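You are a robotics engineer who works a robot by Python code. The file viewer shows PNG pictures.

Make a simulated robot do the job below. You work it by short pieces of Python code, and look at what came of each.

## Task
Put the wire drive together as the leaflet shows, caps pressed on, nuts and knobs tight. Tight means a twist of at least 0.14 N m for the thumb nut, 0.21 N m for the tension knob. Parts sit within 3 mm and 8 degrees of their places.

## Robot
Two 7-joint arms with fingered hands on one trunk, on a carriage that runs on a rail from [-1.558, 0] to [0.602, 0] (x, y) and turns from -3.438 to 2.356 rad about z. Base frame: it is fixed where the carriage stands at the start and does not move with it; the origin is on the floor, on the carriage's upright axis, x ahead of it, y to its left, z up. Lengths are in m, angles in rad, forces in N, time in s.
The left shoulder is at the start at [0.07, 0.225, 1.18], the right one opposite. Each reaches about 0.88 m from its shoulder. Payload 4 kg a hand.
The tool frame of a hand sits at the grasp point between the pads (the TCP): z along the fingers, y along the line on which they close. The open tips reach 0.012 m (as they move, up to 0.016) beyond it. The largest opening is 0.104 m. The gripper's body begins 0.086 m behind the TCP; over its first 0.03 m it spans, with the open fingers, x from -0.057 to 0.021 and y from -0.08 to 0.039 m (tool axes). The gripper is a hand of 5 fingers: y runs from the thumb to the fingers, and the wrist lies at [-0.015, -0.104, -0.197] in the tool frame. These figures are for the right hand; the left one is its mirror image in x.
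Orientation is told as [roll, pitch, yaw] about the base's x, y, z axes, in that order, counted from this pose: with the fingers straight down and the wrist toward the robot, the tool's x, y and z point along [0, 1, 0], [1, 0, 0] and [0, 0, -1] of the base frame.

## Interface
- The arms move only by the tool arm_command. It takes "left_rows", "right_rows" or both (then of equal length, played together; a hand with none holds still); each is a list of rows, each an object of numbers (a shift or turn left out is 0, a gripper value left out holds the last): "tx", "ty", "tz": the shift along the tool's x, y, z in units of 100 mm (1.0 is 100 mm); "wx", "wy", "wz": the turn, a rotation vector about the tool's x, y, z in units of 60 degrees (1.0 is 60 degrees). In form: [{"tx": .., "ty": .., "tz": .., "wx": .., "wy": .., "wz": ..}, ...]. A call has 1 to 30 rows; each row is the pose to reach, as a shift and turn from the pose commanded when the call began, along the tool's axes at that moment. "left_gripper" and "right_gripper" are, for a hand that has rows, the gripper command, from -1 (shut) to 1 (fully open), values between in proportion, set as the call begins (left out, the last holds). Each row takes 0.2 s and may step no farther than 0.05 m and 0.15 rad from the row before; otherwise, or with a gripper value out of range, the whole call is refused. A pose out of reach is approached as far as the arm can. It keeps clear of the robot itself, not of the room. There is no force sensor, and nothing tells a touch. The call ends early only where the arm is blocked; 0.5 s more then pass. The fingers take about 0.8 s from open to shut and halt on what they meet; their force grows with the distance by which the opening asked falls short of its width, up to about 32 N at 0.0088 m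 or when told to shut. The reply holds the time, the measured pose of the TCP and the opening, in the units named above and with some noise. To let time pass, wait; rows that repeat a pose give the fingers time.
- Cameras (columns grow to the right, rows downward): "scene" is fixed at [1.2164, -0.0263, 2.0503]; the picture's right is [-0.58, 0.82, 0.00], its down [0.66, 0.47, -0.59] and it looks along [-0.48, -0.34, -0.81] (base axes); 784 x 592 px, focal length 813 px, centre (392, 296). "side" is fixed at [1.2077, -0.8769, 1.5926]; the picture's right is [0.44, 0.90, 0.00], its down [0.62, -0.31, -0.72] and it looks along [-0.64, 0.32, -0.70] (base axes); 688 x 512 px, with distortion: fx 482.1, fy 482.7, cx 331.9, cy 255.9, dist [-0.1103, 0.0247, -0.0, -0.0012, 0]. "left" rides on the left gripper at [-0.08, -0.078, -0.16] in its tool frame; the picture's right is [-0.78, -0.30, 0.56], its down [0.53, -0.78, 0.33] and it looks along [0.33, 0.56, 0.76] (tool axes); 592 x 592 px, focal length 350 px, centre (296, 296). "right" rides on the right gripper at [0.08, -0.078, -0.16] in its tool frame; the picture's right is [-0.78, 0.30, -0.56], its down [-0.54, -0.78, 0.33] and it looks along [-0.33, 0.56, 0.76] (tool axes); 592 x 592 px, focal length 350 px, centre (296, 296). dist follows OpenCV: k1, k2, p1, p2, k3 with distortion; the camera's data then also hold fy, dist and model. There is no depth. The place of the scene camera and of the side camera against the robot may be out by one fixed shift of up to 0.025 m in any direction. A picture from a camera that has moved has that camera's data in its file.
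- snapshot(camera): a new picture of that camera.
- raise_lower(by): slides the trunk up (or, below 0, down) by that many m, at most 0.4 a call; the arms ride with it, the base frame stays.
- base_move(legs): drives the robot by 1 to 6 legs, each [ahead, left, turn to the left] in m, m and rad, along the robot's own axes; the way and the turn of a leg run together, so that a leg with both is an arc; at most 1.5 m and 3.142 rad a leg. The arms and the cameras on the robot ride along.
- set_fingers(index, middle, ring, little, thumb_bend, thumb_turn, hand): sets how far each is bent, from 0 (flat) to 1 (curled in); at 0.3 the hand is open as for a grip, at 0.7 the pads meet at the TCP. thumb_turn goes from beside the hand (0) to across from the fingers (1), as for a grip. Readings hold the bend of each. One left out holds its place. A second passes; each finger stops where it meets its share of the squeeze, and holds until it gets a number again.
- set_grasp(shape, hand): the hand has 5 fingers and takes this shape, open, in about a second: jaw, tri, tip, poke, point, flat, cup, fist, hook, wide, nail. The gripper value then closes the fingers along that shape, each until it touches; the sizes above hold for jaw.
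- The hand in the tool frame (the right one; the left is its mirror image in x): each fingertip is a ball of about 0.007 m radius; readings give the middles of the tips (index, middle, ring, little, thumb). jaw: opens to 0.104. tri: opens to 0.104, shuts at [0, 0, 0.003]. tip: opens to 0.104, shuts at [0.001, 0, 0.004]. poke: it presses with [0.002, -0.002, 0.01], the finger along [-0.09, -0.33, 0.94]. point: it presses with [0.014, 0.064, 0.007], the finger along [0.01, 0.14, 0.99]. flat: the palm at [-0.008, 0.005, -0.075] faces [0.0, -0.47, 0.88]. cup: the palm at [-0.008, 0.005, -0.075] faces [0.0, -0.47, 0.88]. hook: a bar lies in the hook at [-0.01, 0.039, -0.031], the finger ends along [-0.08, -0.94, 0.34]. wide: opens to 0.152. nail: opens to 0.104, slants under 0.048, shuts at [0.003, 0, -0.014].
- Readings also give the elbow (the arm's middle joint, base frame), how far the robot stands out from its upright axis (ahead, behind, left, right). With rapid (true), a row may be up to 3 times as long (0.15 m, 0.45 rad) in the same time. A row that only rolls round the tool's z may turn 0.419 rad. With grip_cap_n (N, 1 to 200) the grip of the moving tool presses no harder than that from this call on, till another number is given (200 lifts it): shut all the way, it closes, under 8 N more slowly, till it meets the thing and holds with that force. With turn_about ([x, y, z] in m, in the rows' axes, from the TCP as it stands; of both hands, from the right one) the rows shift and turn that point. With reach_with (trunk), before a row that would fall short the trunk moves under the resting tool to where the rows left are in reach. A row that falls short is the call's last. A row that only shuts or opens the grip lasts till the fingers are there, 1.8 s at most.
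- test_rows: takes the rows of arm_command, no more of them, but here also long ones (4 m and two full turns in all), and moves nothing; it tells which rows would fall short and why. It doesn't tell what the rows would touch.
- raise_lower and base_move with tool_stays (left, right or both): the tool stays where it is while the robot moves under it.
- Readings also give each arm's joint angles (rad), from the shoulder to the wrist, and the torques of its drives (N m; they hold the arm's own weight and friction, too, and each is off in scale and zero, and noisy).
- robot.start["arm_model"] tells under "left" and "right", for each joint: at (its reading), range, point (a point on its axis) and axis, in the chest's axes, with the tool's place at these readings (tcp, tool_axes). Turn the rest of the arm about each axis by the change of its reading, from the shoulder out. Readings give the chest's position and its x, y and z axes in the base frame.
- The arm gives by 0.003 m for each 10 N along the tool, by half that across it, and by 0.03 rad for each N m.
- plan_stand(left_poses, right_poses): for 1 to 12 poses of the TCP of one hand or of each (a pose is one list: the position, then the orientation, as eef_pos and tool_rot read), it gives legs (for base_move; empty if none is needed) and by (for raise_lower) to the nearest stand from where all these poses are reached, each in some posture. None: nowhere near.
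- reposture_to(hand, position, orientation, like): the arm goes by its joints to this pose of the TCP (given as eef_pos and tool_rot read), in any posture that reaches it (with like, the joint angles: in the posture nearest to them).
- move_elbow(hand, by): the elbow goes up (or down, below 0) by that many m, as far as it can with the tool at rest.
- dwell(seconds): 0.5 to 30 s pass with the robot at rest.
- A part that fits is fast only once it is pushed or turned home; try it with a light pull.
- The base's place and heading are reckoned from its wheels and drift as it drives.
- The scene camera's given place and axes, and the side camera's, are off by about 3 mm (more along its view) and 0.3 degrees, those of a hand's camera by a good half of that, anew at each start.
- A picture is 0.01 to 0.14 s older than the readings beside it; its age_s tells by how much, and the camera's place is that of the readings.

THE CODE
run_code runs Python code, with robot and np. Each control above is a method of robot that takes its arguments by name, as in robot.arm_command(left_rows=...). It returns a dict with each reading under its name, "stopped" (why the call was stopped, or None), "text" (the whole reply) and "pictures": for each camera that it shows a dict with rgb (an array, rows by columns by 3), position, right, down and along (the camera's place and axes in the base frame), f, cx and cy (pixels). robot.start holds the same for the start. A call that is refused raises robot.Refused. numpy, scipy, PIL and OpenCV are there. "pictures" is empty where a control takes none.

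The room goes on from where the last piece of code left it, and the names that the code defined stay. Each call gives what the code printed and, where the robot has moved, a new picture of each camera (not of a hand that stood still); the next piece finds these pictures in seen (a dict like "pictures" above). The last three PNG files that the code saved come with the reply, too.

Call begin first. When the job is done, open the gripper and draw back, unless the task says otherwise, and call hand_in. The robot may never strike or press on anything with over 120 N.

Request:
begin()

```text
The code runs in /workdir/runs/start0.
time: 0.0
left_eef_pos: [0.4475, -0.0565, 1.1453]
left_tool_rot: [0.0, 0.001, 0.0]
left_gripper_width: 0.1036
left_shape: jaw
left_bend: [0.3, 0.3, 0.3, 0.3, 0.3, 0.97]
left_fingertips: [[-0.0059, 0.0574, 0.003], [0.0107, 0.0588, 0.0037], [0.0281, 0.0598, -0.0007], [0.0429, 0.057, -0.0183], [0.0002, -0.0596, 0.0025]]
left_joint angles: [2.086, 0.216, -1.55, 1.908, -1.695, 1.606, -1.454]
left_joint torques: [16.12, 1.58, 8.02, -2.07, -0.6, 0.08, -0.03]
left_elbow: [0.3644, 0.2778, 1.3464]
right_eef_pos: [0.3429, -0.3977, 1.1722]
right_tool_rot: [0.001, 0.0, 0.0]
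right_gripper_width: 0.1034
right_shape: jaw
right_bend: [0.3, 0.3, 0.3, 0.3, 0.3, 0.97]
right_fingertips: [[0.0059, 0.0579, 0.0033], [-0.0114, 0.0587, 0.0036], [-0.0283, 0.0594, -0.0004], [-0.0428, 0.0561, -0.0184], [-0.0002, -0.0595, 0.0014]]
right_joint angles: [1.079, 1.977, -0.482, 2.269, 1.848, -1.328, 0.482]
right_joint torques: [1.37, 4.76, 6.28, -3.59, -0.38, 0.73, -0.01]
right_elbow: [-0.0319, -0.5396, 1.2571]
trunk travel left (down, up): [-0.675, 0.265]
robot x, y, heading: [0.0014, 0.0006, 0.002]
stands out: [0.822, 1.778, 0.333, 0.618]
chest position: [0.0007, -0.0013, 1.1803]
chest axes: [[1.0, 0.0, 0.0], [0.0, 1.0, 0.0], [0.0, 0.0, 1.0]]
at 0 s; pictures: scene, right, left, side
```

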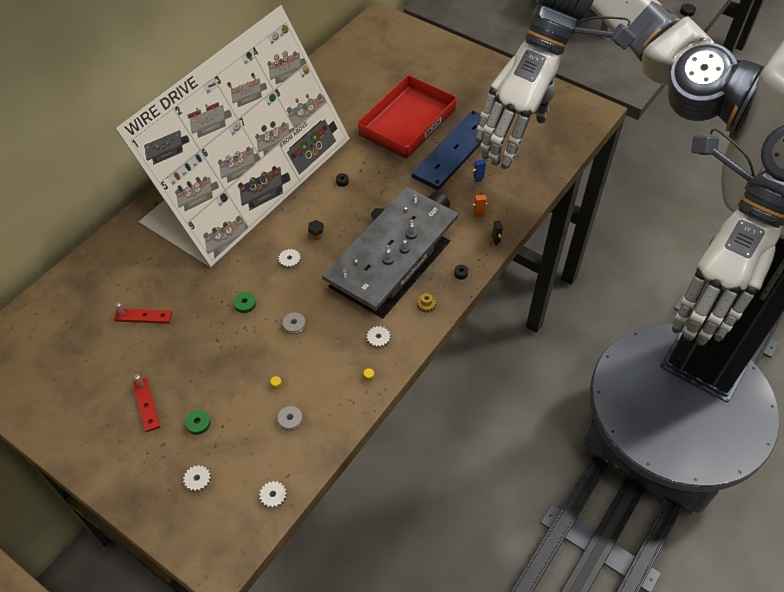

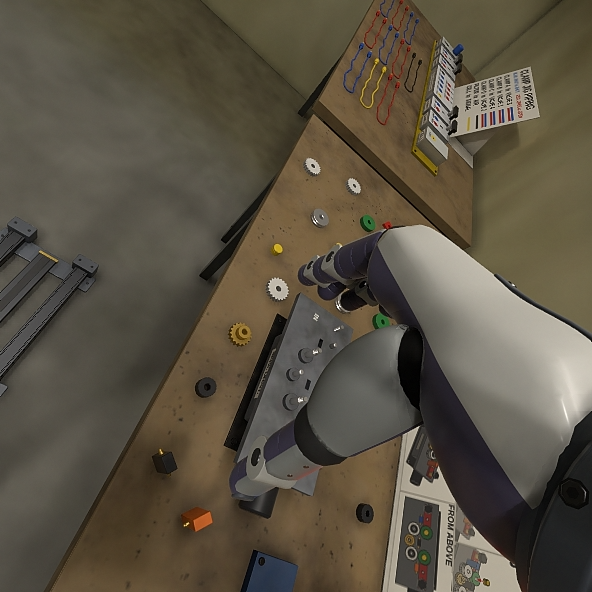

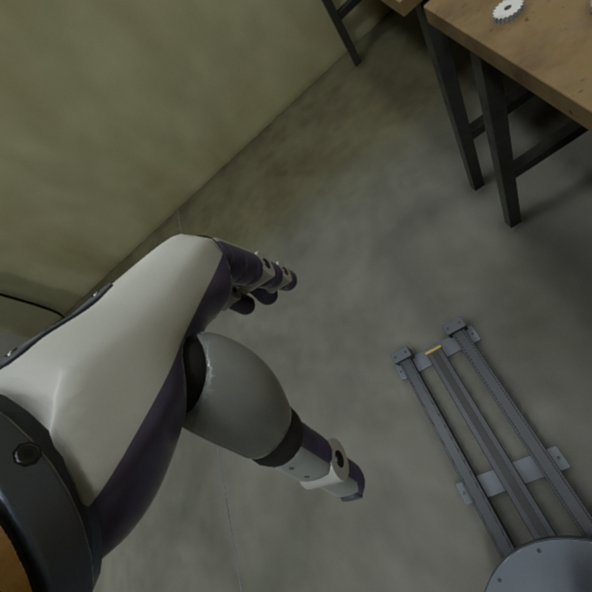

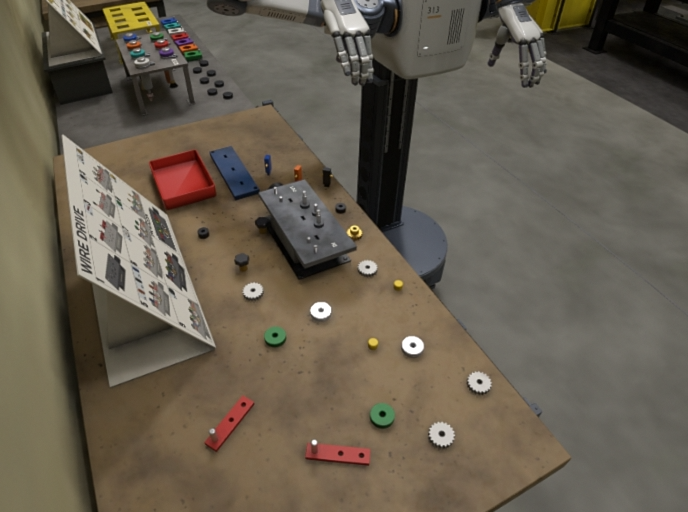

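```python
import numpy as np, cv2, os, json, time
from PIL import Image
print(os.getcwd(), os.listdir('.'))
s=robot.start
for k,v in s.items():
    if k not in('pictures','text'): print(k,v)
for k,p in s['pictures'].items():
    print(k,{a:(b if a!='rgb' else b.shape) for a,b in p.items()})
def crop(img,x0,y0,x1,y1,sc,name):
    im=Image.fromarray(img[y0:y1,x0:x1]).resize((int((x1-x0)*sc),int((y1-y0)*sc)),Image.BICUBIC)
    im.save(name); return im
crop(s['pictures']['scene']['rgb'],110,0,360,270,4,'a.png')
crop(s['pictures']['scene']['rgb'],290,90,530,370,4,'b.png')
print([m for m in dir(robot) if not m.startswith('_')])
```

```text
/workdir/runs/start0 ['now.json', '.link', '.new', '.mark', '.shown', 'printed.txt', 'pics']
stopped None
time 0.0
left_eef_pos [0.4475, -0.0565, 1.1453]
left_tool_rot [0.0, 0.001, 0.0]
left_gripper_width 0.1036
left_shape jaw
left_bend [0.3, 0.3, 0.3, 0.3, 0.3, 0.97]
left_fingertips [[-0.0059, 0.0574, 0.003], [0.0107, 0.0588, 0.0037], [0.0281, 0.0598, -0.0007], [0.0429, 0.057, -0.0183], [0.0002, -0.0596, 0.0025]]
left_joint angles [2.086, 0.216, -1.55, 1.908, -1.695, 1.606, -1.454]
left_joint torques [16.12, 1.58, 8.02, -2.07, -0.6, 0.08, -0.03]
left_elbow [0.3644, 0.2778, 1.3464]
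right_eef_pos [0.3429, -0.3977, 1.1722]
right_tool_rot [0.001, 0.0, 0.0]
right_gripper_width 0.1034
right_shape jaw
right_bend [0.3, 0.3, 0.3, 0.3, 0.3, 0.97]
right_fingertips [[0.0059, 0.0579, 0.0033], [-0.0114, 0.0587, 0.0036], [-0.0283, 0.0594, -0.0004], [-0.0428, 0.0561, -0.0184], [-0.0002, -0.0595, 0.0014]]
right_joint angles [1.079, 1.977, -0.482, 2.269, 1.848, -1.328, 0.482]
right_joint torques [1.37, 4.76, 6.28, -3.59, -0.38, 0.73, -0.01]
right_elbow [-0.0319, -0.5396, 1.2571]
trunk travel left (down, up) [-0.675, 0.265]
robot x, y, heading [0.0014, 0.0006, 0.002]
stands out [0.822, 1.778, 0.333, 0.618]
chest position [0.0007, -0.0013, 1.1803]
chest axes [[1.0, 0.0, 0.0], [0.0, 1.0, 0.0], [0.0, 0.0, 1.0]]
arm_model {'left': {'at': [2.08549, 0.21694, -1.55003, 1.90747, -1.69402, 1.60588, -1.45438], 'range': [[-1.15192, 2.96706], [-0.40143, 2.56563], [-2.56563, 2.56563], [0.03491, 2.51327], [-2.86234, 2.86234], [-2.00713, 2.00713], [-3.00197, 3.00197]], 'point': [[0.07, 0.155, 0.0], [0.07, 0.225, 0.0], [0.1567, 0.2469, 0.049], [0.3625, 0.2787, 0.166], [0.3681, 0.1746, 0.1716], [0.3434, -0.0414, 0.1625], [0.3765, -0.0414, 0.1186]], 'axis': [[0.0, -1.0, 0.0], [-0.4924, 0.0, 0.8704], [-0.85, -0.2153, -0.4808], [0.4961, -0.0202, -0.868], [0.1136, 0.9927, 0.0418], [0.7933, -0.1159, 0.5977], [-0.6018, 0.0, 0.7987]], 'slides': [False, False, False, False, False, False, False], 'tcp': [0.4478, -0.0564, -0.0348], 'tool_axes': [[-0.0002, 1.0, -0.0001], [1.0, 0.0002, 0.0], [0.0, -0.0001, -1.0]]}, 'right': {'at': [1.07931, 1.97659, -0.48119, 2.2684, 1.84795, -1.32785, 0.48189], 'range': [[-1.15192, 2.96706], [-0.40143, 2.56563], [-2.56563, 2.56563], [0.03491, 2.51327], [-2.86234, 2.86234], [-2.00713, 2.00713], [-3.00197, 3.00197]], 'point': [[0.07, -0.155, 0.0], [0.07, -0.225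, 0.0], [0.0345, -0.3187, 0.019], [-0.0325, -0.541, 0.075], [0.0575, -0.5114, 0.1186], [0.2384, -0.4134, 0.1894], [0.2715, -0.4134, 0.1455]], 'axis': [[0.0, -1.0, 0.0], [-0.4719, 0.0, -0.8816], [-0.3481, -0.9188, 0.1863], [-0.4997, 0.35, 0.7924], [0.8315, 0.4502, 0.3255], [0.3703, -0.8859, 0.2794], [0.602, -0.0003, -0.7985]], 'slides': [False, False, False, False, False, False, False], 'tcp': [0.3429, -0.3985, -0.0078], 'tool_axes': [[-0.0002, 1.0, -0.0005], [1.0, 0.0002, 0.0002], [0.0002, -0.0005, -1.0]]}}
scene {'position': array([ 1.2164, -0.0263,  2.0503]), 'right': array([-0.5761,  0.8174,  0.    ]), 'down': array([ 0.6622,  0.4668, -0.5862]), 'along': array([-0.4791, -0.3377, -0.8102]), 'f': 813.3, 'cx': 392.0, 'cy': 296.0, 'age_s': 0.088, 'rgb': (592, 784, 3)}
right {'position': array([ 0.2639, -0.3192,  1.333 ]), 'right': array([ 0.2962, -0.7748,  0.5585]), 'down': array([-0.7763, -0.5361, -0.3319]), 'along': array([ 0.5565, -0.3353, -0.7602]), 'f': 349.6, 'cx': 296.0, 'cy': 296.0, 'age_s': 0.09, 'rgb': (592, 592, 3)}
left {'position': array([ 0.3705, -0.1383,  1.3062]), 'right': array([-0.2951, -0.7761, -0.5573]), 'down': array([-0.7768,  0.5345, -0.3331]), 'along': array([ 0.5565,  0.3346, -0.7605]), 'f': 349.6, 'cx': 296.0, 'cy': 296.0, 'age_s': 0.076, 'rgb': (592, 592, 3)}
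side {'position': array([ 1.2077, -0.8769,  1.5926]), 'right': array([0.4441, 0.896 , 0.    ]), 'down': array([ 0.6245, -0.3096, -0.7171]), 'along': array([-0.6425,  0.3185, -0.697 ]), 'f': 482.1, 'cx': 331.9, 'cy': 255.9, 'fy': 482.7, 'dist': array([-0.1103,  0.0247, -0.    , -0.0012,  0.    ]), 'model': 'radial', 'age_s': 0.064, 'rgb': (512, 688, 3)}
['Refused', 'start']
at 0 s; pictures: a.png, b.png
```

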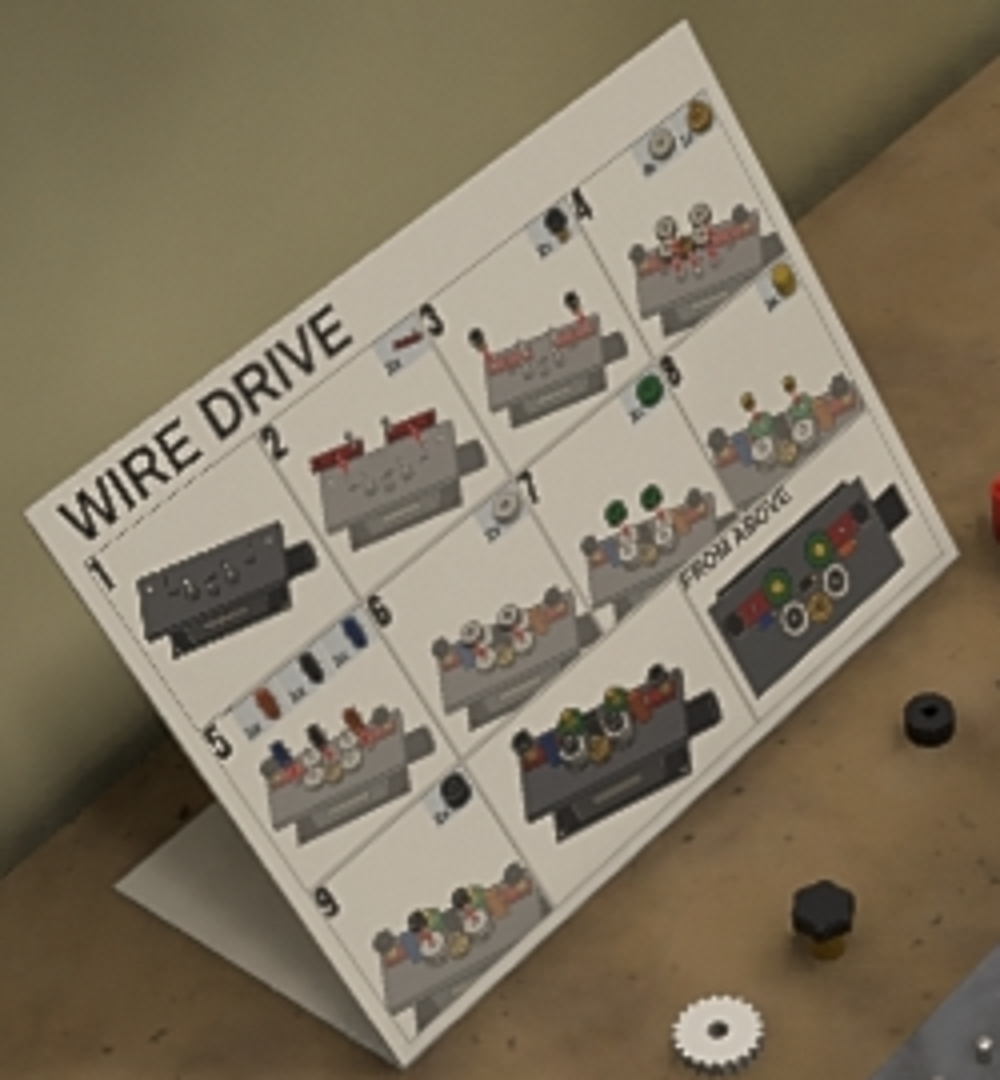

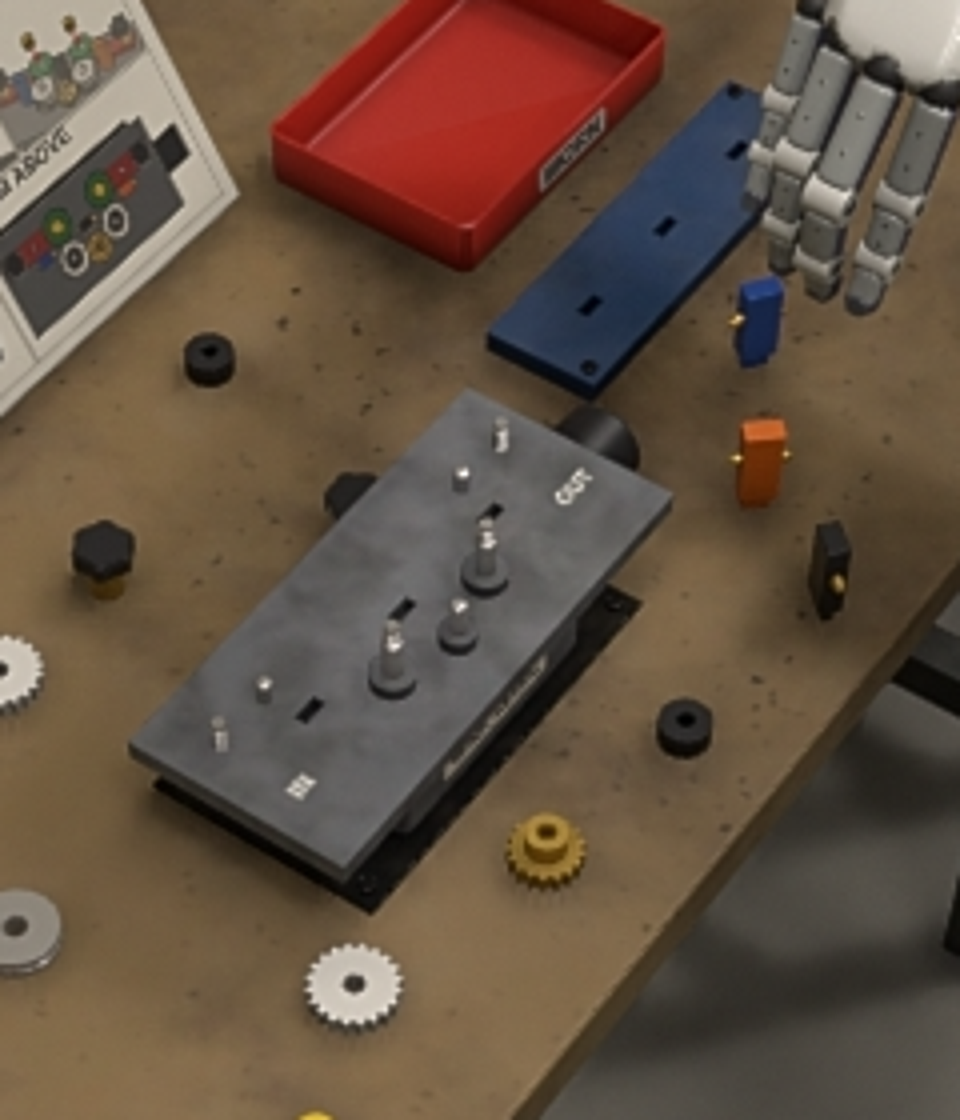

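```python
lib = r'''
import numpy as np, cv2, os, json, time, pickle
from PIL import Image, ImageDraw
from scipy.spatial.transform import Rotation as Rot
np.set_printoptions(precision=4,suppress=True,linewidth=160)
def crop(img,x0,y0,x1,y1,sc,name=None,grid=0,rot=0):
    x0,y0,x1,y1=[int(round(v)) for v in (x0,y0,x1,y1)]
    im=Image.fromarray(img).crop((x0,y0,x1,y1)).resize((int((x1-x0)*sc),int((y1-y0)*sc)),Image.BICUBIC)
    if grid:
        d=ImageDraw.Draw(im)
        for x in range((x0//grid+1)*grid,x1,grid):
            X=(x-x0+0.5)*sc; d.line([(X,0),(X,8)],fill=(255,255,0)); d.text((X+2,8),str(x),fill=(255,255,0))
            for y in range((y0//grid+1)*grid,y1,grid):
                Y=(y-y0+0.5)*sc; d.ellipse([X-1,Y-1,X+1,Y+1],fill=(0,255,255))
        for y in range((y0//grid+1)*grid,y1,grid):
            Y=(y-y0+0.5)*sc; d.line([(0,Y),(8,Y)],fill=(255,255,0)); d.text((10,Y-5),str(y),fill=(255,255,0))
    if rot: im=im.rotate(rot,expand=True,resample=Image.BICUBIC)
    if name: im.save(name)
    return im
def camR(c): return np.array([c['right'],c['down'],c['along']],float).T
def ray(c,u,v):
    fx=c['f']; fy=c.get('fy',fx)
    if 'dist' in c and c['dist'] is not None:
        K=np.array([[fx,0,c['cx']],[0,fy,c['cy']],[0,0,1]])
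        x,y=cv2.undistortPoints(np.array([[[u,v]]],float),K,np.array(c['dist'],float))[0,0]
    else: x,y=(u-c['cx'])/fx,(v-c['cy'])/fy
    d=camR(c)@np.array([x,y,1.]); return np.array(c['position'],float),d/np.linalg.norm(d)
def proj(c,P):
    P=np.asarray(P,float); q=(P-np.array(c['position']))@camR(c)
    x=q[...,0]/q[...,2]; y=q[...,1]/q[...,2]
    if 'dist' in c and c['dist'] is not None:
        k1,k2,p1,p2,k3=c['dist']; r2=x*x+y*y; f=1+k1*r2+k2*r2**2+k3*r2**3
        x,y=x*f+2*p1*x*y+p2*(r2+2*x*x), y*f+p1*(r2+2*y*y)+2*p2*x*y
    return np.stack([c['cx']+c['f']*x,c['cy']+c.get('fy',c['f'])*y],-1)
def onz(c,u,v,z):
    o,d=ray(c,u,v); return o+d*(z-o[2])/d[2]
def tri(obs):
    A=np.zeros((3,3));b=np.zeros(3);rs=[]
    for c,u,v in obs:
        o,d=ray(c,u,v); M=np.eye(3)-np.outer(d,d); A+=M;b+=M@o; rs.append((o,M))
    P=np.linalg.solve(A,b)
    return P,[float(np.linalg.norm(M@(P-o))) for o,M in rs]
R0=np.array([[0,1,0],[1,0,0],[0,0,-1.]]).T
def rpy2R(r): return Rot.from_euler('xyz',r).as_matrix()@R0
def R2rpy(R): return Rot.from_matrix(R@R0.T).as_euler('xyz')
def Rz(a): return Rot.from_rotvec([0,0,a]).as_matrix()
def Rx(a): return Rot.from_rotvec([a,0,0]).as_matrix()
def Ry(a): return Rot.from_rotvec([0,a,0]).as_matrix()
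'''
open('lib.py','w').write(lib); exec(lib)
S=robot.start['pictures']; sc0=S['scene']; sd0=S['side']
pairs={'gearA':((272.5,493.5),(479,382)),'gearB':((196.5,477.5),(441.5,433.5)),'gearC':((378.5,336),(367.5,267.5)),'gearD':((289,257.5),(253,290)),
'greenA':((197,420),(382.5,414)),'greenB':((244.5,300.5),(275,335)),'greyA':((290,417),(412.5,345)),'greyB':((293.5,321.5),(320.5,309.5)),
'capA':((368.5,372.5),(398,283.5)),'capB':((275.5,380.5),(373,342)),'brass':((426.5,298),(354.5,229)),'nutA':((461,270),(340.5,206.5)),'nutB':((342,178),(203,230.5)),
'knob':((315.5,227),(241.5,259)),'plate_c1':((375.5,306),(355.5,246)),'plate_c2':((322.5,276.5),(301,264)),'plate_c3':((407,187),(259,193)),'plate_c4':((458,213),(303.5,180.5)),
'blue':((480,162),(267,156)),'orange':((480.5,197),(297.5,167)),'black':((497.5,222),(326.5,168)),
'leafTL':((116.5,128),(80,276)),'leafTR':((281,5),(62,135)),'leafBL':((210.5,266),(215,347)),
'armA':((119,305.5),(211.5,431)),'armB':((137.5,376),(314,442)),'tab1':((377,3),(55,155)),'tab2':((627,108),(271,103))}
for k,(a,b) in pairs.items():
    P,e=tri([(sc0,*a),(sd0,*b)]); print(k,P,np.round(e,4))
crop(sd0['rgb'],190,130,410,330,5,'a.png')
crop(S['right']['rgb'],200,270,400,520,4,'b.png')
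crop(S['right']['rgb'],380,420,520,592,6,'c.png')
```

```text
gearA [ 0.9279 -0.4546  0.8644] [0.0023 0.0023]
gearB [ 0.9758 -0.5677  0.8643] [0.0024 0.0024]
gearC [ 0.5984 -0.4909  0.8619] [0.0008 0.0008]
gearD [ 0.5513 -0.7306  0.861 ] [0.0001 0.0001]
greenA [ 0.9029 -0.6349  0.8649] [0.0027 0.0027]
greenB [ 0.6752 -0.7322  0.8614] [0.0009 0.0009]
greyA [ 0.8103 -0.5157  0.8645] [0.0013 0.0013]
greyB [ 0.6603 -0.6304  0.8642] [0.0001 0.0001]
capA [ 0.6701 -0.46    0.8668] [0.0009 0.0009]
capB [ 0.7725 -0.5779  0.8661] [0.0016 0.0016]
brass [ 0.4893 -0.4637  0.874 ] [0.0003 0.0003]
nutA [ 0.3945 -0.4503  0.8663] [0.0004 0.0004]
nutB [ 0.3316 -0.773   0.8644] [0.0018 0.0018]
knob [ 0.4747 -0.7263  0.8792] [0.0008 0.0008]
plate_c1 [ 0.5783 -0.5105  0.9147] [0.0001 0.0001]
plate_c2 [ 0.5733 -0.6293  0.9073] [0.003 0.003]
plate_c3 [ 0.3164 -0.6255  0.9129] [0.0005 0.0005]
plate_c4 [ 0.315  -0.5108  0.9112] [0.0005 0.0005]
blue [ 0.1723 -0.55    0.9087] [0.0027 0.0027]
orange [ 0.253  -0.4994  0.9088] [0.0014 0.0014]
black [ 0.2932 -0.4384  0.9128] [0.0002 0.0002]
leafTL [ 0.6442 -0.9933  1.1129] [0.0002 0.0002]
leafTR [ 0.2209 -0.9892  1.1163] [0.0033 0.0033]
leafBL [ 0.6477 -0.8413  0.8542] [0. 0.]
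armA [ 0.8187 -0.8952  0.8796] [0.0006 0.0006]
armB [ 0.9058 -0.7593  0.8869] [0.0027 0.0027]
tab1 [-0.2071 -1.0765  0.8521] [0.007 0.007]
tab2 [-0.2019 -0.3993  0.8568] [0.004 0.004]
at 0 s; pictures: a.png, b.png, c.png
```

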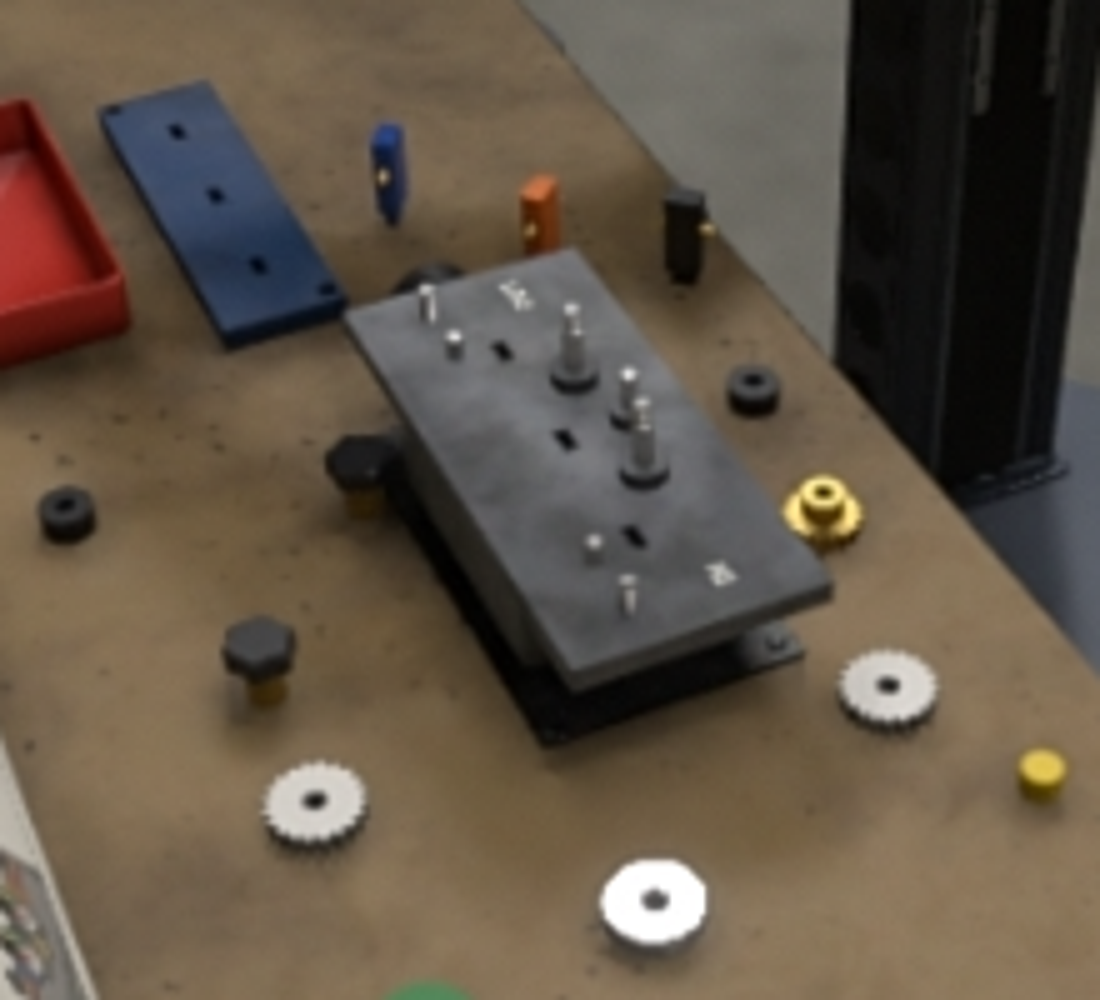

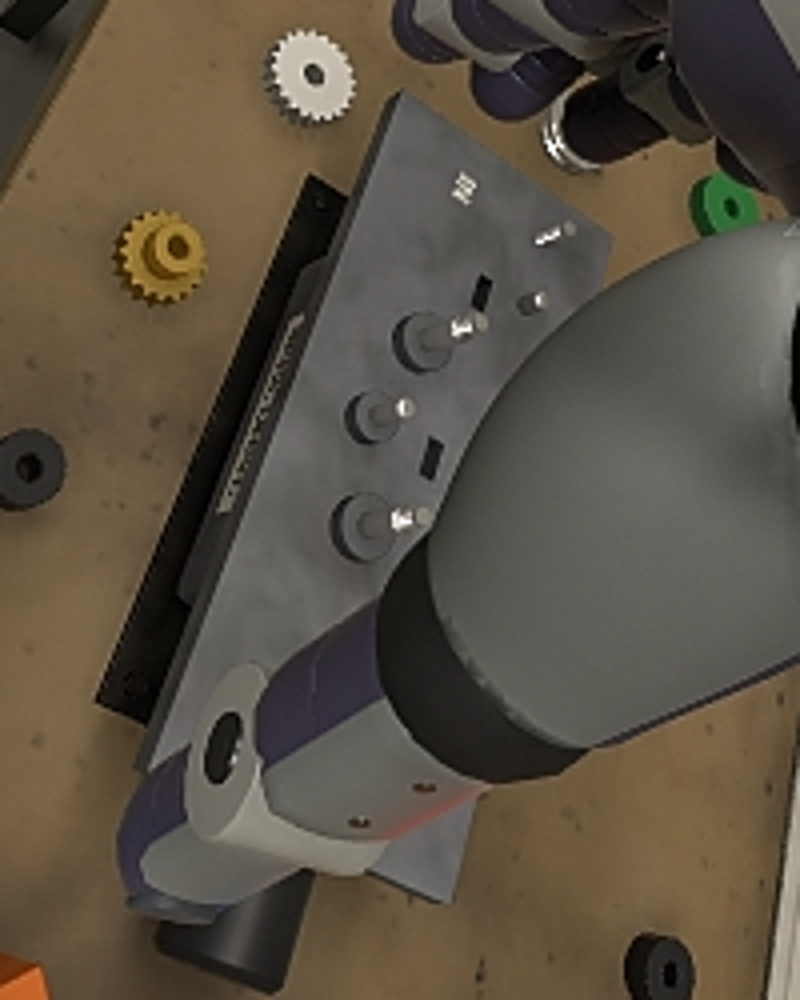

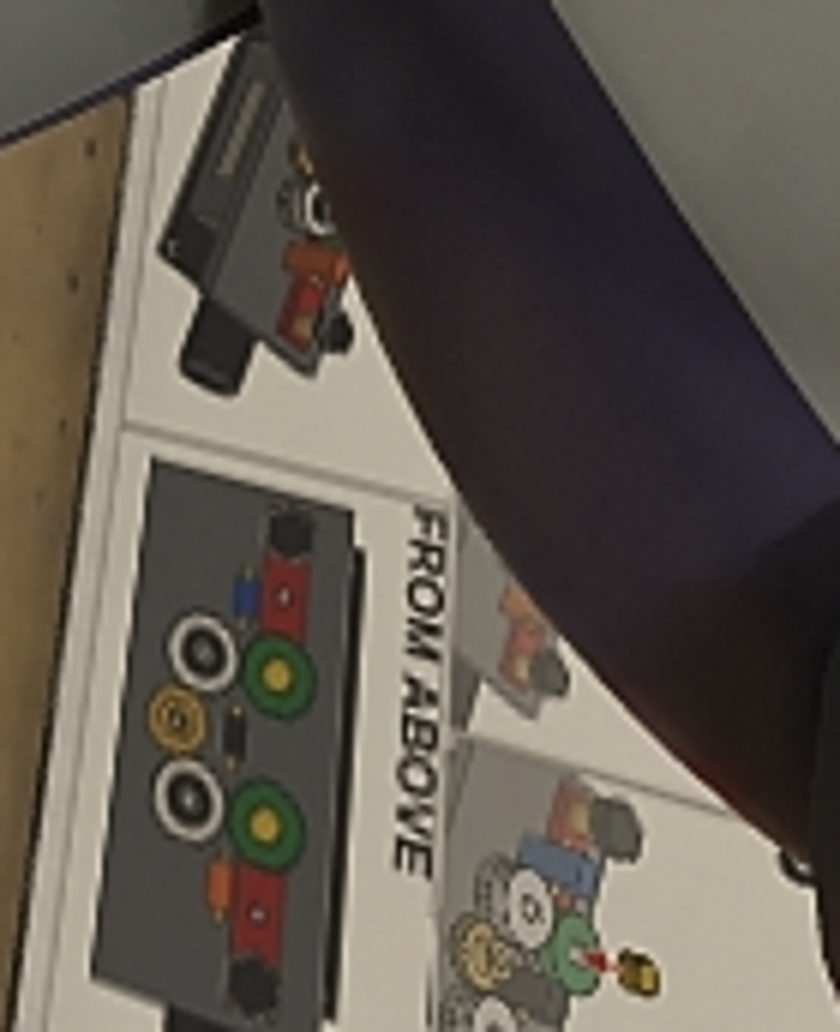

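```python
lib2 = r'''
class St: pass
if 'G' not in globals():
    G=St(); G.last=dict(robot.start); G.cmd={}; G.log=[]
def upd(r,sync=()):
    G.last=r
    for h in sync: G.cmd[h]=meas(h)
    if r.get('stopped'): print('STOPPED:',r['stopped'])
    return r
def meas(h,r=None):
    r=r or G.last
    return np.array(r[h+'_eef_pos'],float), rpy2R(r[h+'_tool_rot'])
def status(hs=('left','right')):
    r=G.last
    for h in hs:
        print(h,'pos',r[h+'_eef_pos'],'rot',r[h+'_tool_rot'],'w',r[h+'_gripper_width'],r[h+'_shape'],'q',r[h+'_joint angles'],'elbow',r[h+'_elbow'])
    print('t',r['time'],'base',r['robot x, y, heading'],'chest',r['chest position'])
'''
open('lib2.py','w').write(lib2); exec(lib2)
r=upd(robot.raise_lower(by=0.08))
r=upd(robot.base_move(legs=[[0.48,0,0],[0,0,-np.pi/2]]),('left','right'))
print(r['text']); status()
```

```text
time: 8.1
left_eef_pos: [0.4179, -0.4486, 1.2249]
left_tool_rot: [0.001, 0.0, -1.565]
left_gripper_width: 0.1036
left_shape: jaw
left_bend: [0.3, 0.3, 0.3, 0.3, 0.3, 0.97]
left_fingertips: [[-0.0059, 0.0574, 0.003], [0.0107, 0.0588, 0.0037], [0.0281, 0.0598, -0.0007], [0.0429, 0.057, -0.0183], [0.0002, -0.0596, 0.0025]]
left_joint angles: [2.086, 0.216, -1.55, 1.906, -1.695, 1.607, -1.456]
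left_joint torques: [16.02, 2.05, 8.39, -2.08, -0.64, 0.03, 0.04]
left_elbow: [0.7519, -0.3606, 1.4251]
right_eef_pos: [0.0746, -0.3456, 1.251]
right_tool_rot: [0.001, -0.002, -1.563]
right_gripper_width: 0.1034
right_shape: jaw
right_bend: [0.3, 0.3, 0.3, 0.3, 0.3, 0.97]
right_fingertips: [[0.0059, 0.0579, 0.0033], [-0.0114, 0.0587, 0.0036], [-0.0283, 0.0594, -0.0004], [-0.0428, 0.0561, -0.0184], [-0.0002, -0.0595, 0.0014]]
right_joint angles: [1.079, 1.976, -0.478, 2.267, 1.85, -1.328, 0.482]
right_joint torques: [0.89, 4.84, 6.55, -3.7, -0.38, 0.64, -0.02]
right_elbow: [-0.0701, 0.032, 1.3333]
trunk travel left (down, up): [-0.755, 0.185]
robot x, y, heading: [0.4717, 0.0034, -1.559]
stands out: [0.524, 0.228, 0.352, 2.25]
chest position: [0.471, -0.0001, 1.2595]
chest axes: [[0.0071, -1.0, 0.0001], [1.0, 0.0071, 0.0002], [-0.0002, 0.0001, 1.0]]
left pos [0.4179, -0.4486, 1.2249] rot [0.001, 0.0, -1.565] w 0.1036 jaw q [2.086, 0.216, -1.55, 1.906, -1.695, 1.607, -1.456] elbow [0.7519, -0.3606, 1.4251]
right pos [0.0746, -0.3456, 1.251] rot [0.001, -0.002, -1.563] w 0.1034 jaw q [1.079, 1.976, -0.478, 2.267, 1.85, -1.328, 0.482] elbow [-0.0701, 0.032, 1.3333]
t 8.1 base [0.4717, 0.0034, -1.559] chest [0.471, -0.0001, 1.2595]
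at 8 s; pictures: scene, right, left, side
```

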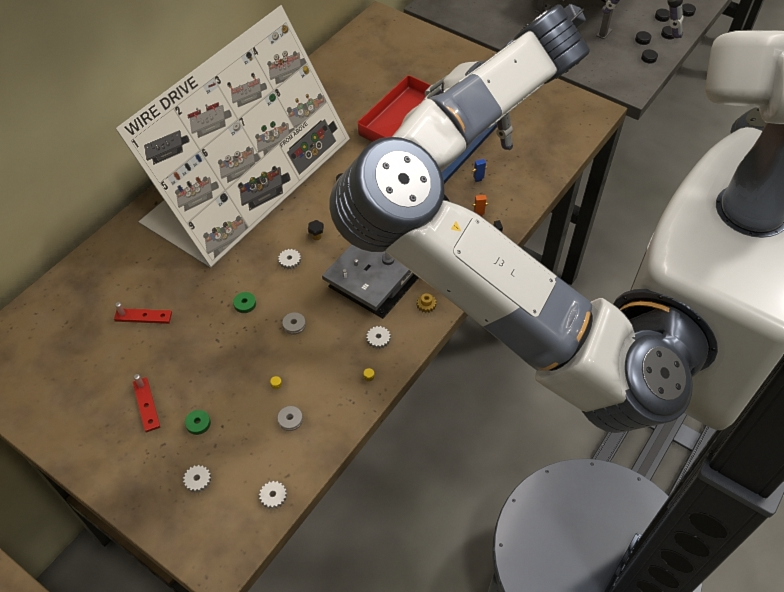

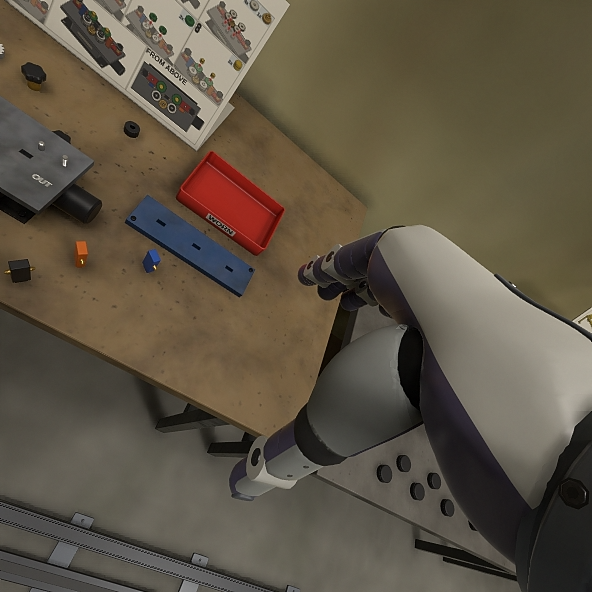

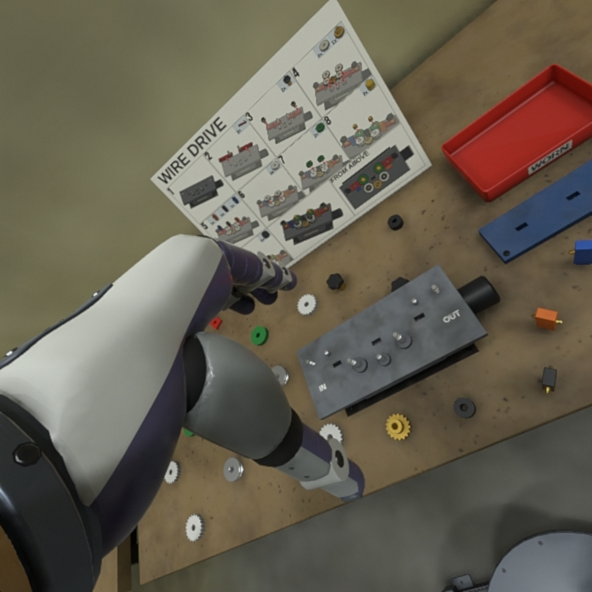

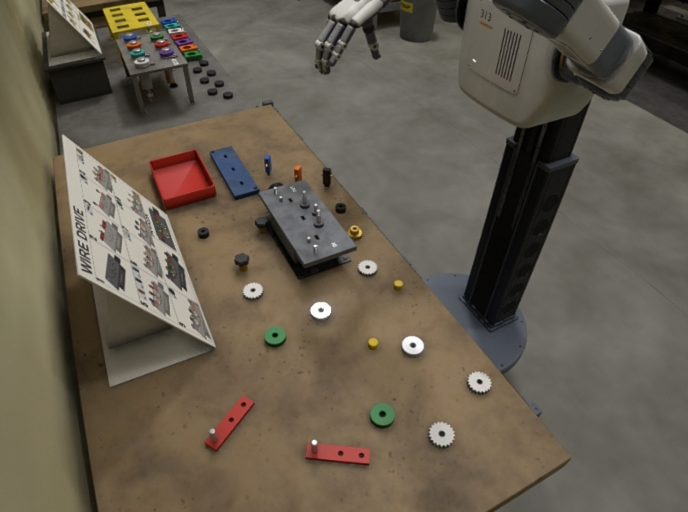

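```python
lib3 = r'''
from scipy.optimize import least_squares
AM=robot.start['arm_model']
def fk_chest(h,q,full=False):
    m=AM[h]; R=np.eye(3); t=np.zeros(3); pts=[]; axs=[]
    for i in range(7):
        a=np.array(m['axis'][i]); a=a/np.linalg.norm(a); p=np.array(m['point'][i])
        pts.append(R@p+t); axs.append(R@a)
        Ri=Rot.from_rotvec(a*(q[i]-m['at'][i])).as_matrix()
        t=R@(p-Ri@p)+t; R=R@Ri
    P=R@np.array(m['tcp'])+t; Rt=R@np.array(m['tool_axes']).T
    return (P,Rt,np.array(pts),np.array(axs)) if full else (P,Rt)
def chest(r=None):
    r=r or G.last
    return np.array(r['chest position']), np.array(r['chest axes']).T
def fk(h,q,ch=None,full=False):
    cp,cR=ch or chest(); o=fk_chest(h,q,True)
    if full: return cp+cR@o[0],cR@o[1],o[2]@cR.T+cp,o[3]@cR.T
    return cp+cR@o[0],cR@o[1]
def ik(h,P,R,q0=None,ch=None,n=1,margin=0.03):
    rg=np.array(AM[h]['range']); lo,hi=rg[:,0]+margin,rg[:,1]-margin
    q0=np.array(q0 if q0 is not None else G.last[h+'_joint angles']); out=[]
    rs=np.random.RandomState(0)
    for k in range(n):
        qs=np.clip(q0,lo+1e-3,hi-1e-3) if k==0 else rs.uniform(lo,hi)
        def f(q):
            p,r=fk(h,q,ch); return np.r_[(p-P)*10,Rot.from_matrix(r@R.T).as_rotvec()*2,(q-qs)*0.003]
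        s=least_squares(f,qs,bounds=(lo,hi),max_nfev=60)
        e=np.linalg.norm(s.fun[:6])
        out.append((e,s.x))
    return out
def mkrows(h,poses):
    p0,r0=G.cmd[h]; rows=[]
    for p,r in poses:
        t=r0.T@(np.asarray(p)-p0)*10; w=Rot.from_matrix(r0.T@r).as_rotvec()/(np.pi/3)
        rows.append(dict(tx=float(t[0]),ty=float(t[1]),tz=float(t[2]),wx=float(w[0]),wy=float(w[1]),wz=float(w[2])))
    return rows
def interp(p0,r0,p1,r1,step=0.03,astep=0.12,nmin=1):
    w=Rot.from_matrix(r1@r0.T).as_rotvec(); p1=np.asarray(p1,float)
    n=max(nmin,int(np.ceil(np.linalg.norm(p1-p0)/step-1e-9)),int(np.ceil(np.linalg.norm(w)/astep-1e-9)))
    return [(p0+(p1-p0)*k/n,Rot.from_rotvec(w*k/n).as_matrix()@r0) for k in range(1,n+1)]
def err(h,r=None):
    p,R=meas(h,r); pc,Rc=G.cmd[h]
    return p-pc, Rot.from_matrix(R@Rc.T).as_rotvec()
def play(h,poses,grip=None,cap=None,quiet=False):
    r=None
    for i in range(0,len(poses),24):
        ch=poses[i:i+24]; kw={h+'_rows':mkrows(h,ch)}
        if grip is not None and i==0: kw[h+'_gripper']=float(grip)
        if cap is not None and i==0: kw['grip_cap_n']=cap
        r=upd(robot.arm_command(**kw)); G.cmd[h]=(np.array(ch[-1][0],float),ch[-1][1])
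        e,w=err(h)
        if r['stopped'] or np.linalg.norm(e)>0.012 or np.linalg.norm(w)>0.1:
            print('!! off',h,e,w,r['text'][:300] if not r['stopped'] else ''); G.cmd[h]=meas(h); G.ok=False; return r
    G.ok=True
    return r
def go(h,p=None,R=None,step=0.03,astep=0.12,grip=None,cap=None,nmin=1):
    p0,r0=G.cmd[h]
    return play(h,interp(p0,r0,p0 if p is None else p,r0 if R is None else R,step,astep,nmin),grip,cap)
def rel(h,d,**k): return go(h,G.cmd[h][0]+np.array(d,float),**k)
def test(h,poses):
    r=robot.test_rows(**{h+'_rows':mkrows(h,poses)}); return r['text']
def snap(c):
    r=robot.snapshot(camera=c); 
    if 'left_eef_pos' in r: G.last=r
    return r['pictures'][c]
CAMP={'right':np.array([0.08,-0.078,-0.16]),'left':np.array([-0.08,-0.078,-0.16])}
CAMR={}
for h in ('left','right'):
    p,R=meas(h,robot.start); c=robot.start['pictures'][h]
    U,_,Vt=np.linalg.svd(R.T@camR(c)); CAMR[h]=U@Vt; CAMP[h]=R.T@(np.array(c['position'])-p)
def vcam(h,p,R):
    C=R@CAMR[h]; return dict(position=p+R@CAMP[h],right=C[:,0],down=C[:,1],along=C[:,2],f=349.6,cx=296.,cy=296.)
def Rt(yaw=0,pitch=0,roll=0):
    "yaw about z from facing -y; pitch>0 fingers tilt forward; roll about the forward axis"
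    return Rz(yaw-np.pi/2)@Ry(-pitch)@Rx(roll)@R0
'''
open('lib3.py','w').write(lib3); exec(lib3)
print(CAMP,CAMR)
for h in('left','right'):
    print(fk(h,G.last[h+'_joint angles']),meas(h))
# candidate poses: right cam viewing the leaflet
n=np.array([0,0.868,0.497])
for p,R in [((0.30,-0.70,1.10),Rt(0,0.4)),((0.25,-0.76,1.05),Rt(0,0.4)),((0.3,-0.76,1.05),Rt(0.3,0.3))]:
    c=vcam('right',np.array(p),R); print(c['position'],c['along'],proj(c,[[0.645,-0.99,1.115],[0.22,-0.99,1.115],[0.645,-0.841,0.854],[0.22,-0.841,0.854]]).round())
    print(test('right',[(np.array(p),R)]))
```

```text
{'right': array([ 0.0787, -0.079 , -0.1607]), 'left': array([-0.0818, -0.0772, -0.1608])} {'left': array([[-0.7761,  0.5345,  0.3346],
       [-0.2945, -0.7764,  0.5572],
       [ 0.5576,  0.3339,  0.76  ]]), 'right': array([[-0.7742, -0.5363, -0.336 ],
       [ 0.2962, -0.7762,  0.5565],
       [-0.5593,  0.3313,  0.7599]])}
(array([ 0.4177, -0.4487,  1.2251]), array([[ 1.    ,  0.0071,  0.0016],
       [ 0.0071, -1.    , -0.0017],
       [ 0.0016,  0.0017, -1.    ]])) (array([ 0.4179, -0.4486,  1.2249]), array([[ 1.    ,  0.0058,  0.001 ],
       [ 0.0058, -1.    ,  0.    ],
       [ 0.001 ,  0.    , -1.    ]]))
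(array([ 0.0753, -0.346 ,  1.2527]), array([[ 1.    ,  0.0078,  0.0013],
       [ 0.0078, -1.    , -0.0023],
       [ 0.0013,  0.0024, -1.    ]])) (array([ 0.0746, -0.3456,  1.251 ]), array([[ 1.    ,  0.0078,  0.001 ],
       [ 0.0078, -1.    , -0.002 ],
       [ 0.001 ,  0.002 , -1.    ]]))
[ 0.3787 -0.5646  1.2173] [-0.336  -0.8085 -0.4832] [[  11.  -84.]
 [ 360.  216.]
 [-179.  201.]
 [ 226.  407.]]
every row is in reach
right fingertips at the last pose, as now bent (base frame): [[0.306, -0.755, 1.121], [0.289, -0.756, 1.12], [0.272, -0.754, 1.124], [0.257, -0.745, 1.141], [0.3, -0.647, 1.076]]
[ 0.3287 -0.6246  1.1673] [-0.336  -0.8085 -0.4832] [[-124. -278.]
 [ 366.  175.]
 [-388.  127.]
 [ 198.  413.]]
every row is in reach
right fingertips at the last pose, as now bent (base frame): [[0.256, -0.815, 1.071], [0.239, -0.816, 1.07], [0.222, -0.814, 1.074], [0.207, -0.805, 1.091], [0.25, -0.707, 1.026]]
[ 0.3388 -0.6193  1.1802] [-0.0975 -0.8217 -0.5615] [[150. -96.]
 [464. 246.]
 [-61. 152.]
 [256. 445.]]
every row is in reach
right fingertips at the last pose, as now bent (base frame): [[0.323, -0.812, 1.065], [0.307, -0.818, 1.064], [0.29, -0.822, 1.068], [0.274, -0.819, 1.086], [0.284, -0.707, 1.031]]
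at 8 s; pictures: scene, side
```

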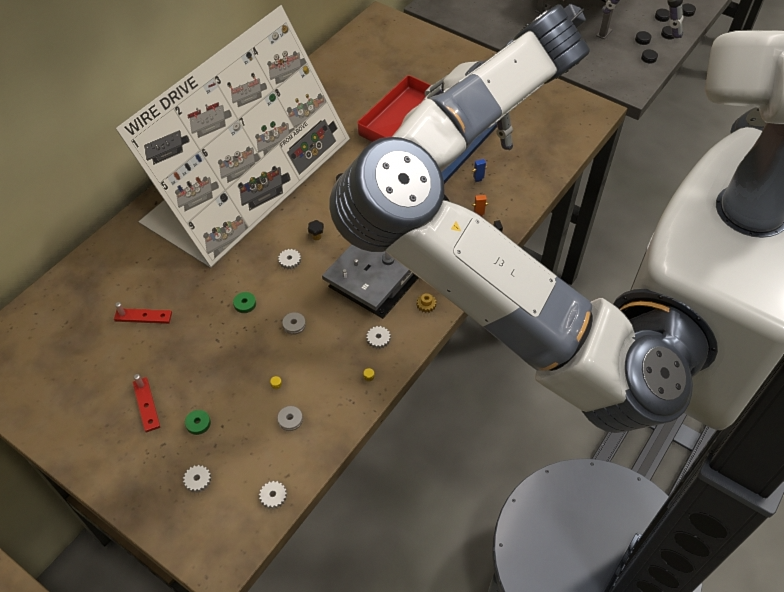

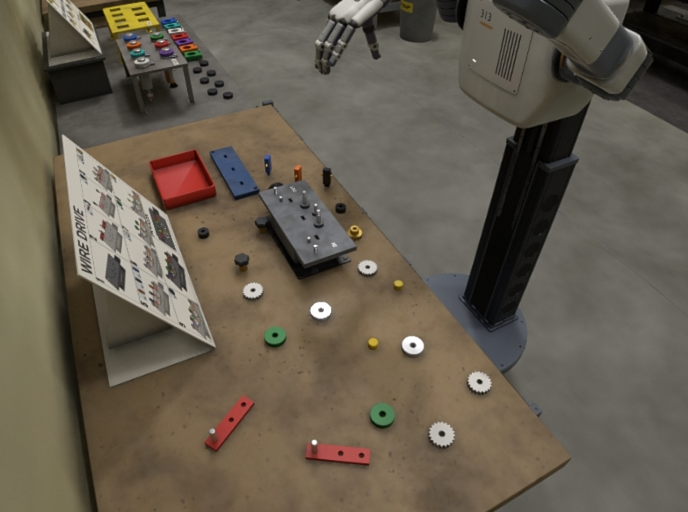

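```python
go('left',[0.78,-0.45,1.15],Rt(0,0))
print(err('left'))
r=go('right',[0.33,-0.74,1.10],Rt(0.3,0.3))
print(err('right')); status()
TL=np.array([0.6442,-0.9933,1.1129]);TR=np.array([0.2209,-0.9892,1.1163]);BL=np.array([0.6477,-0.8413,0.8542])
def rect(c,o,ex,ey,w,h,res):
    X,Y=np.meshgrid(np.arange(int(w/res))*res,np.arange(int(h/res))*res)
    P=o+X[...,None]*ex+Y[...,None]*ey
    uv=proj(c,P).astype(np.float32)
    return cv2.remap(c['rgb'],uv[...,0],uv[...,1],cv2.INTER_CUBIC)
lex=(TR-TL)/np.linalg.norm(TR-TL); ley=(BL-TL)/np.linalg.norm(BL-TL)
c=snap('right')
Image.fromarray(rect(c,TL-0.01*lex-0.01*ley,lex,ley,0.44,0.32,0.0003)).save('a.png')
```

```text
(array([ 0.0002,  0.003 , -0.0002]), array([-0.    ,  0.001 ,  0.0068]))
(array([ 0.0019,  0.0011, -0.0019]), array([-0.0019, -0.0006,  0.0028]))
left pos [0.7789, -0.4471, 1.1508] rot [0.0, 0.0, -1.572] w 0.1036 jaw q [1.911, 1.412, -1.604, 2.306, -1.833, 1.353, -2.225] elbow [1.0286, -0.1356, 1.2833]
right pos [0.3319, -0.7389, 1.0981] rot [0.0, -0.302, -1.268] w 0.1037 jaw q [1.093, 0.49, -0.782, 1.443, 0.705, -1.117, 0.368] elbow [0.0972, -0.3523, 1.132]
t 15.3 base [0.4717, 0.0034, -1.559] chest [0.4708, 0.0004, 1.2601]
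at 15 s; pictures: scene, right, left, side, a.png
```

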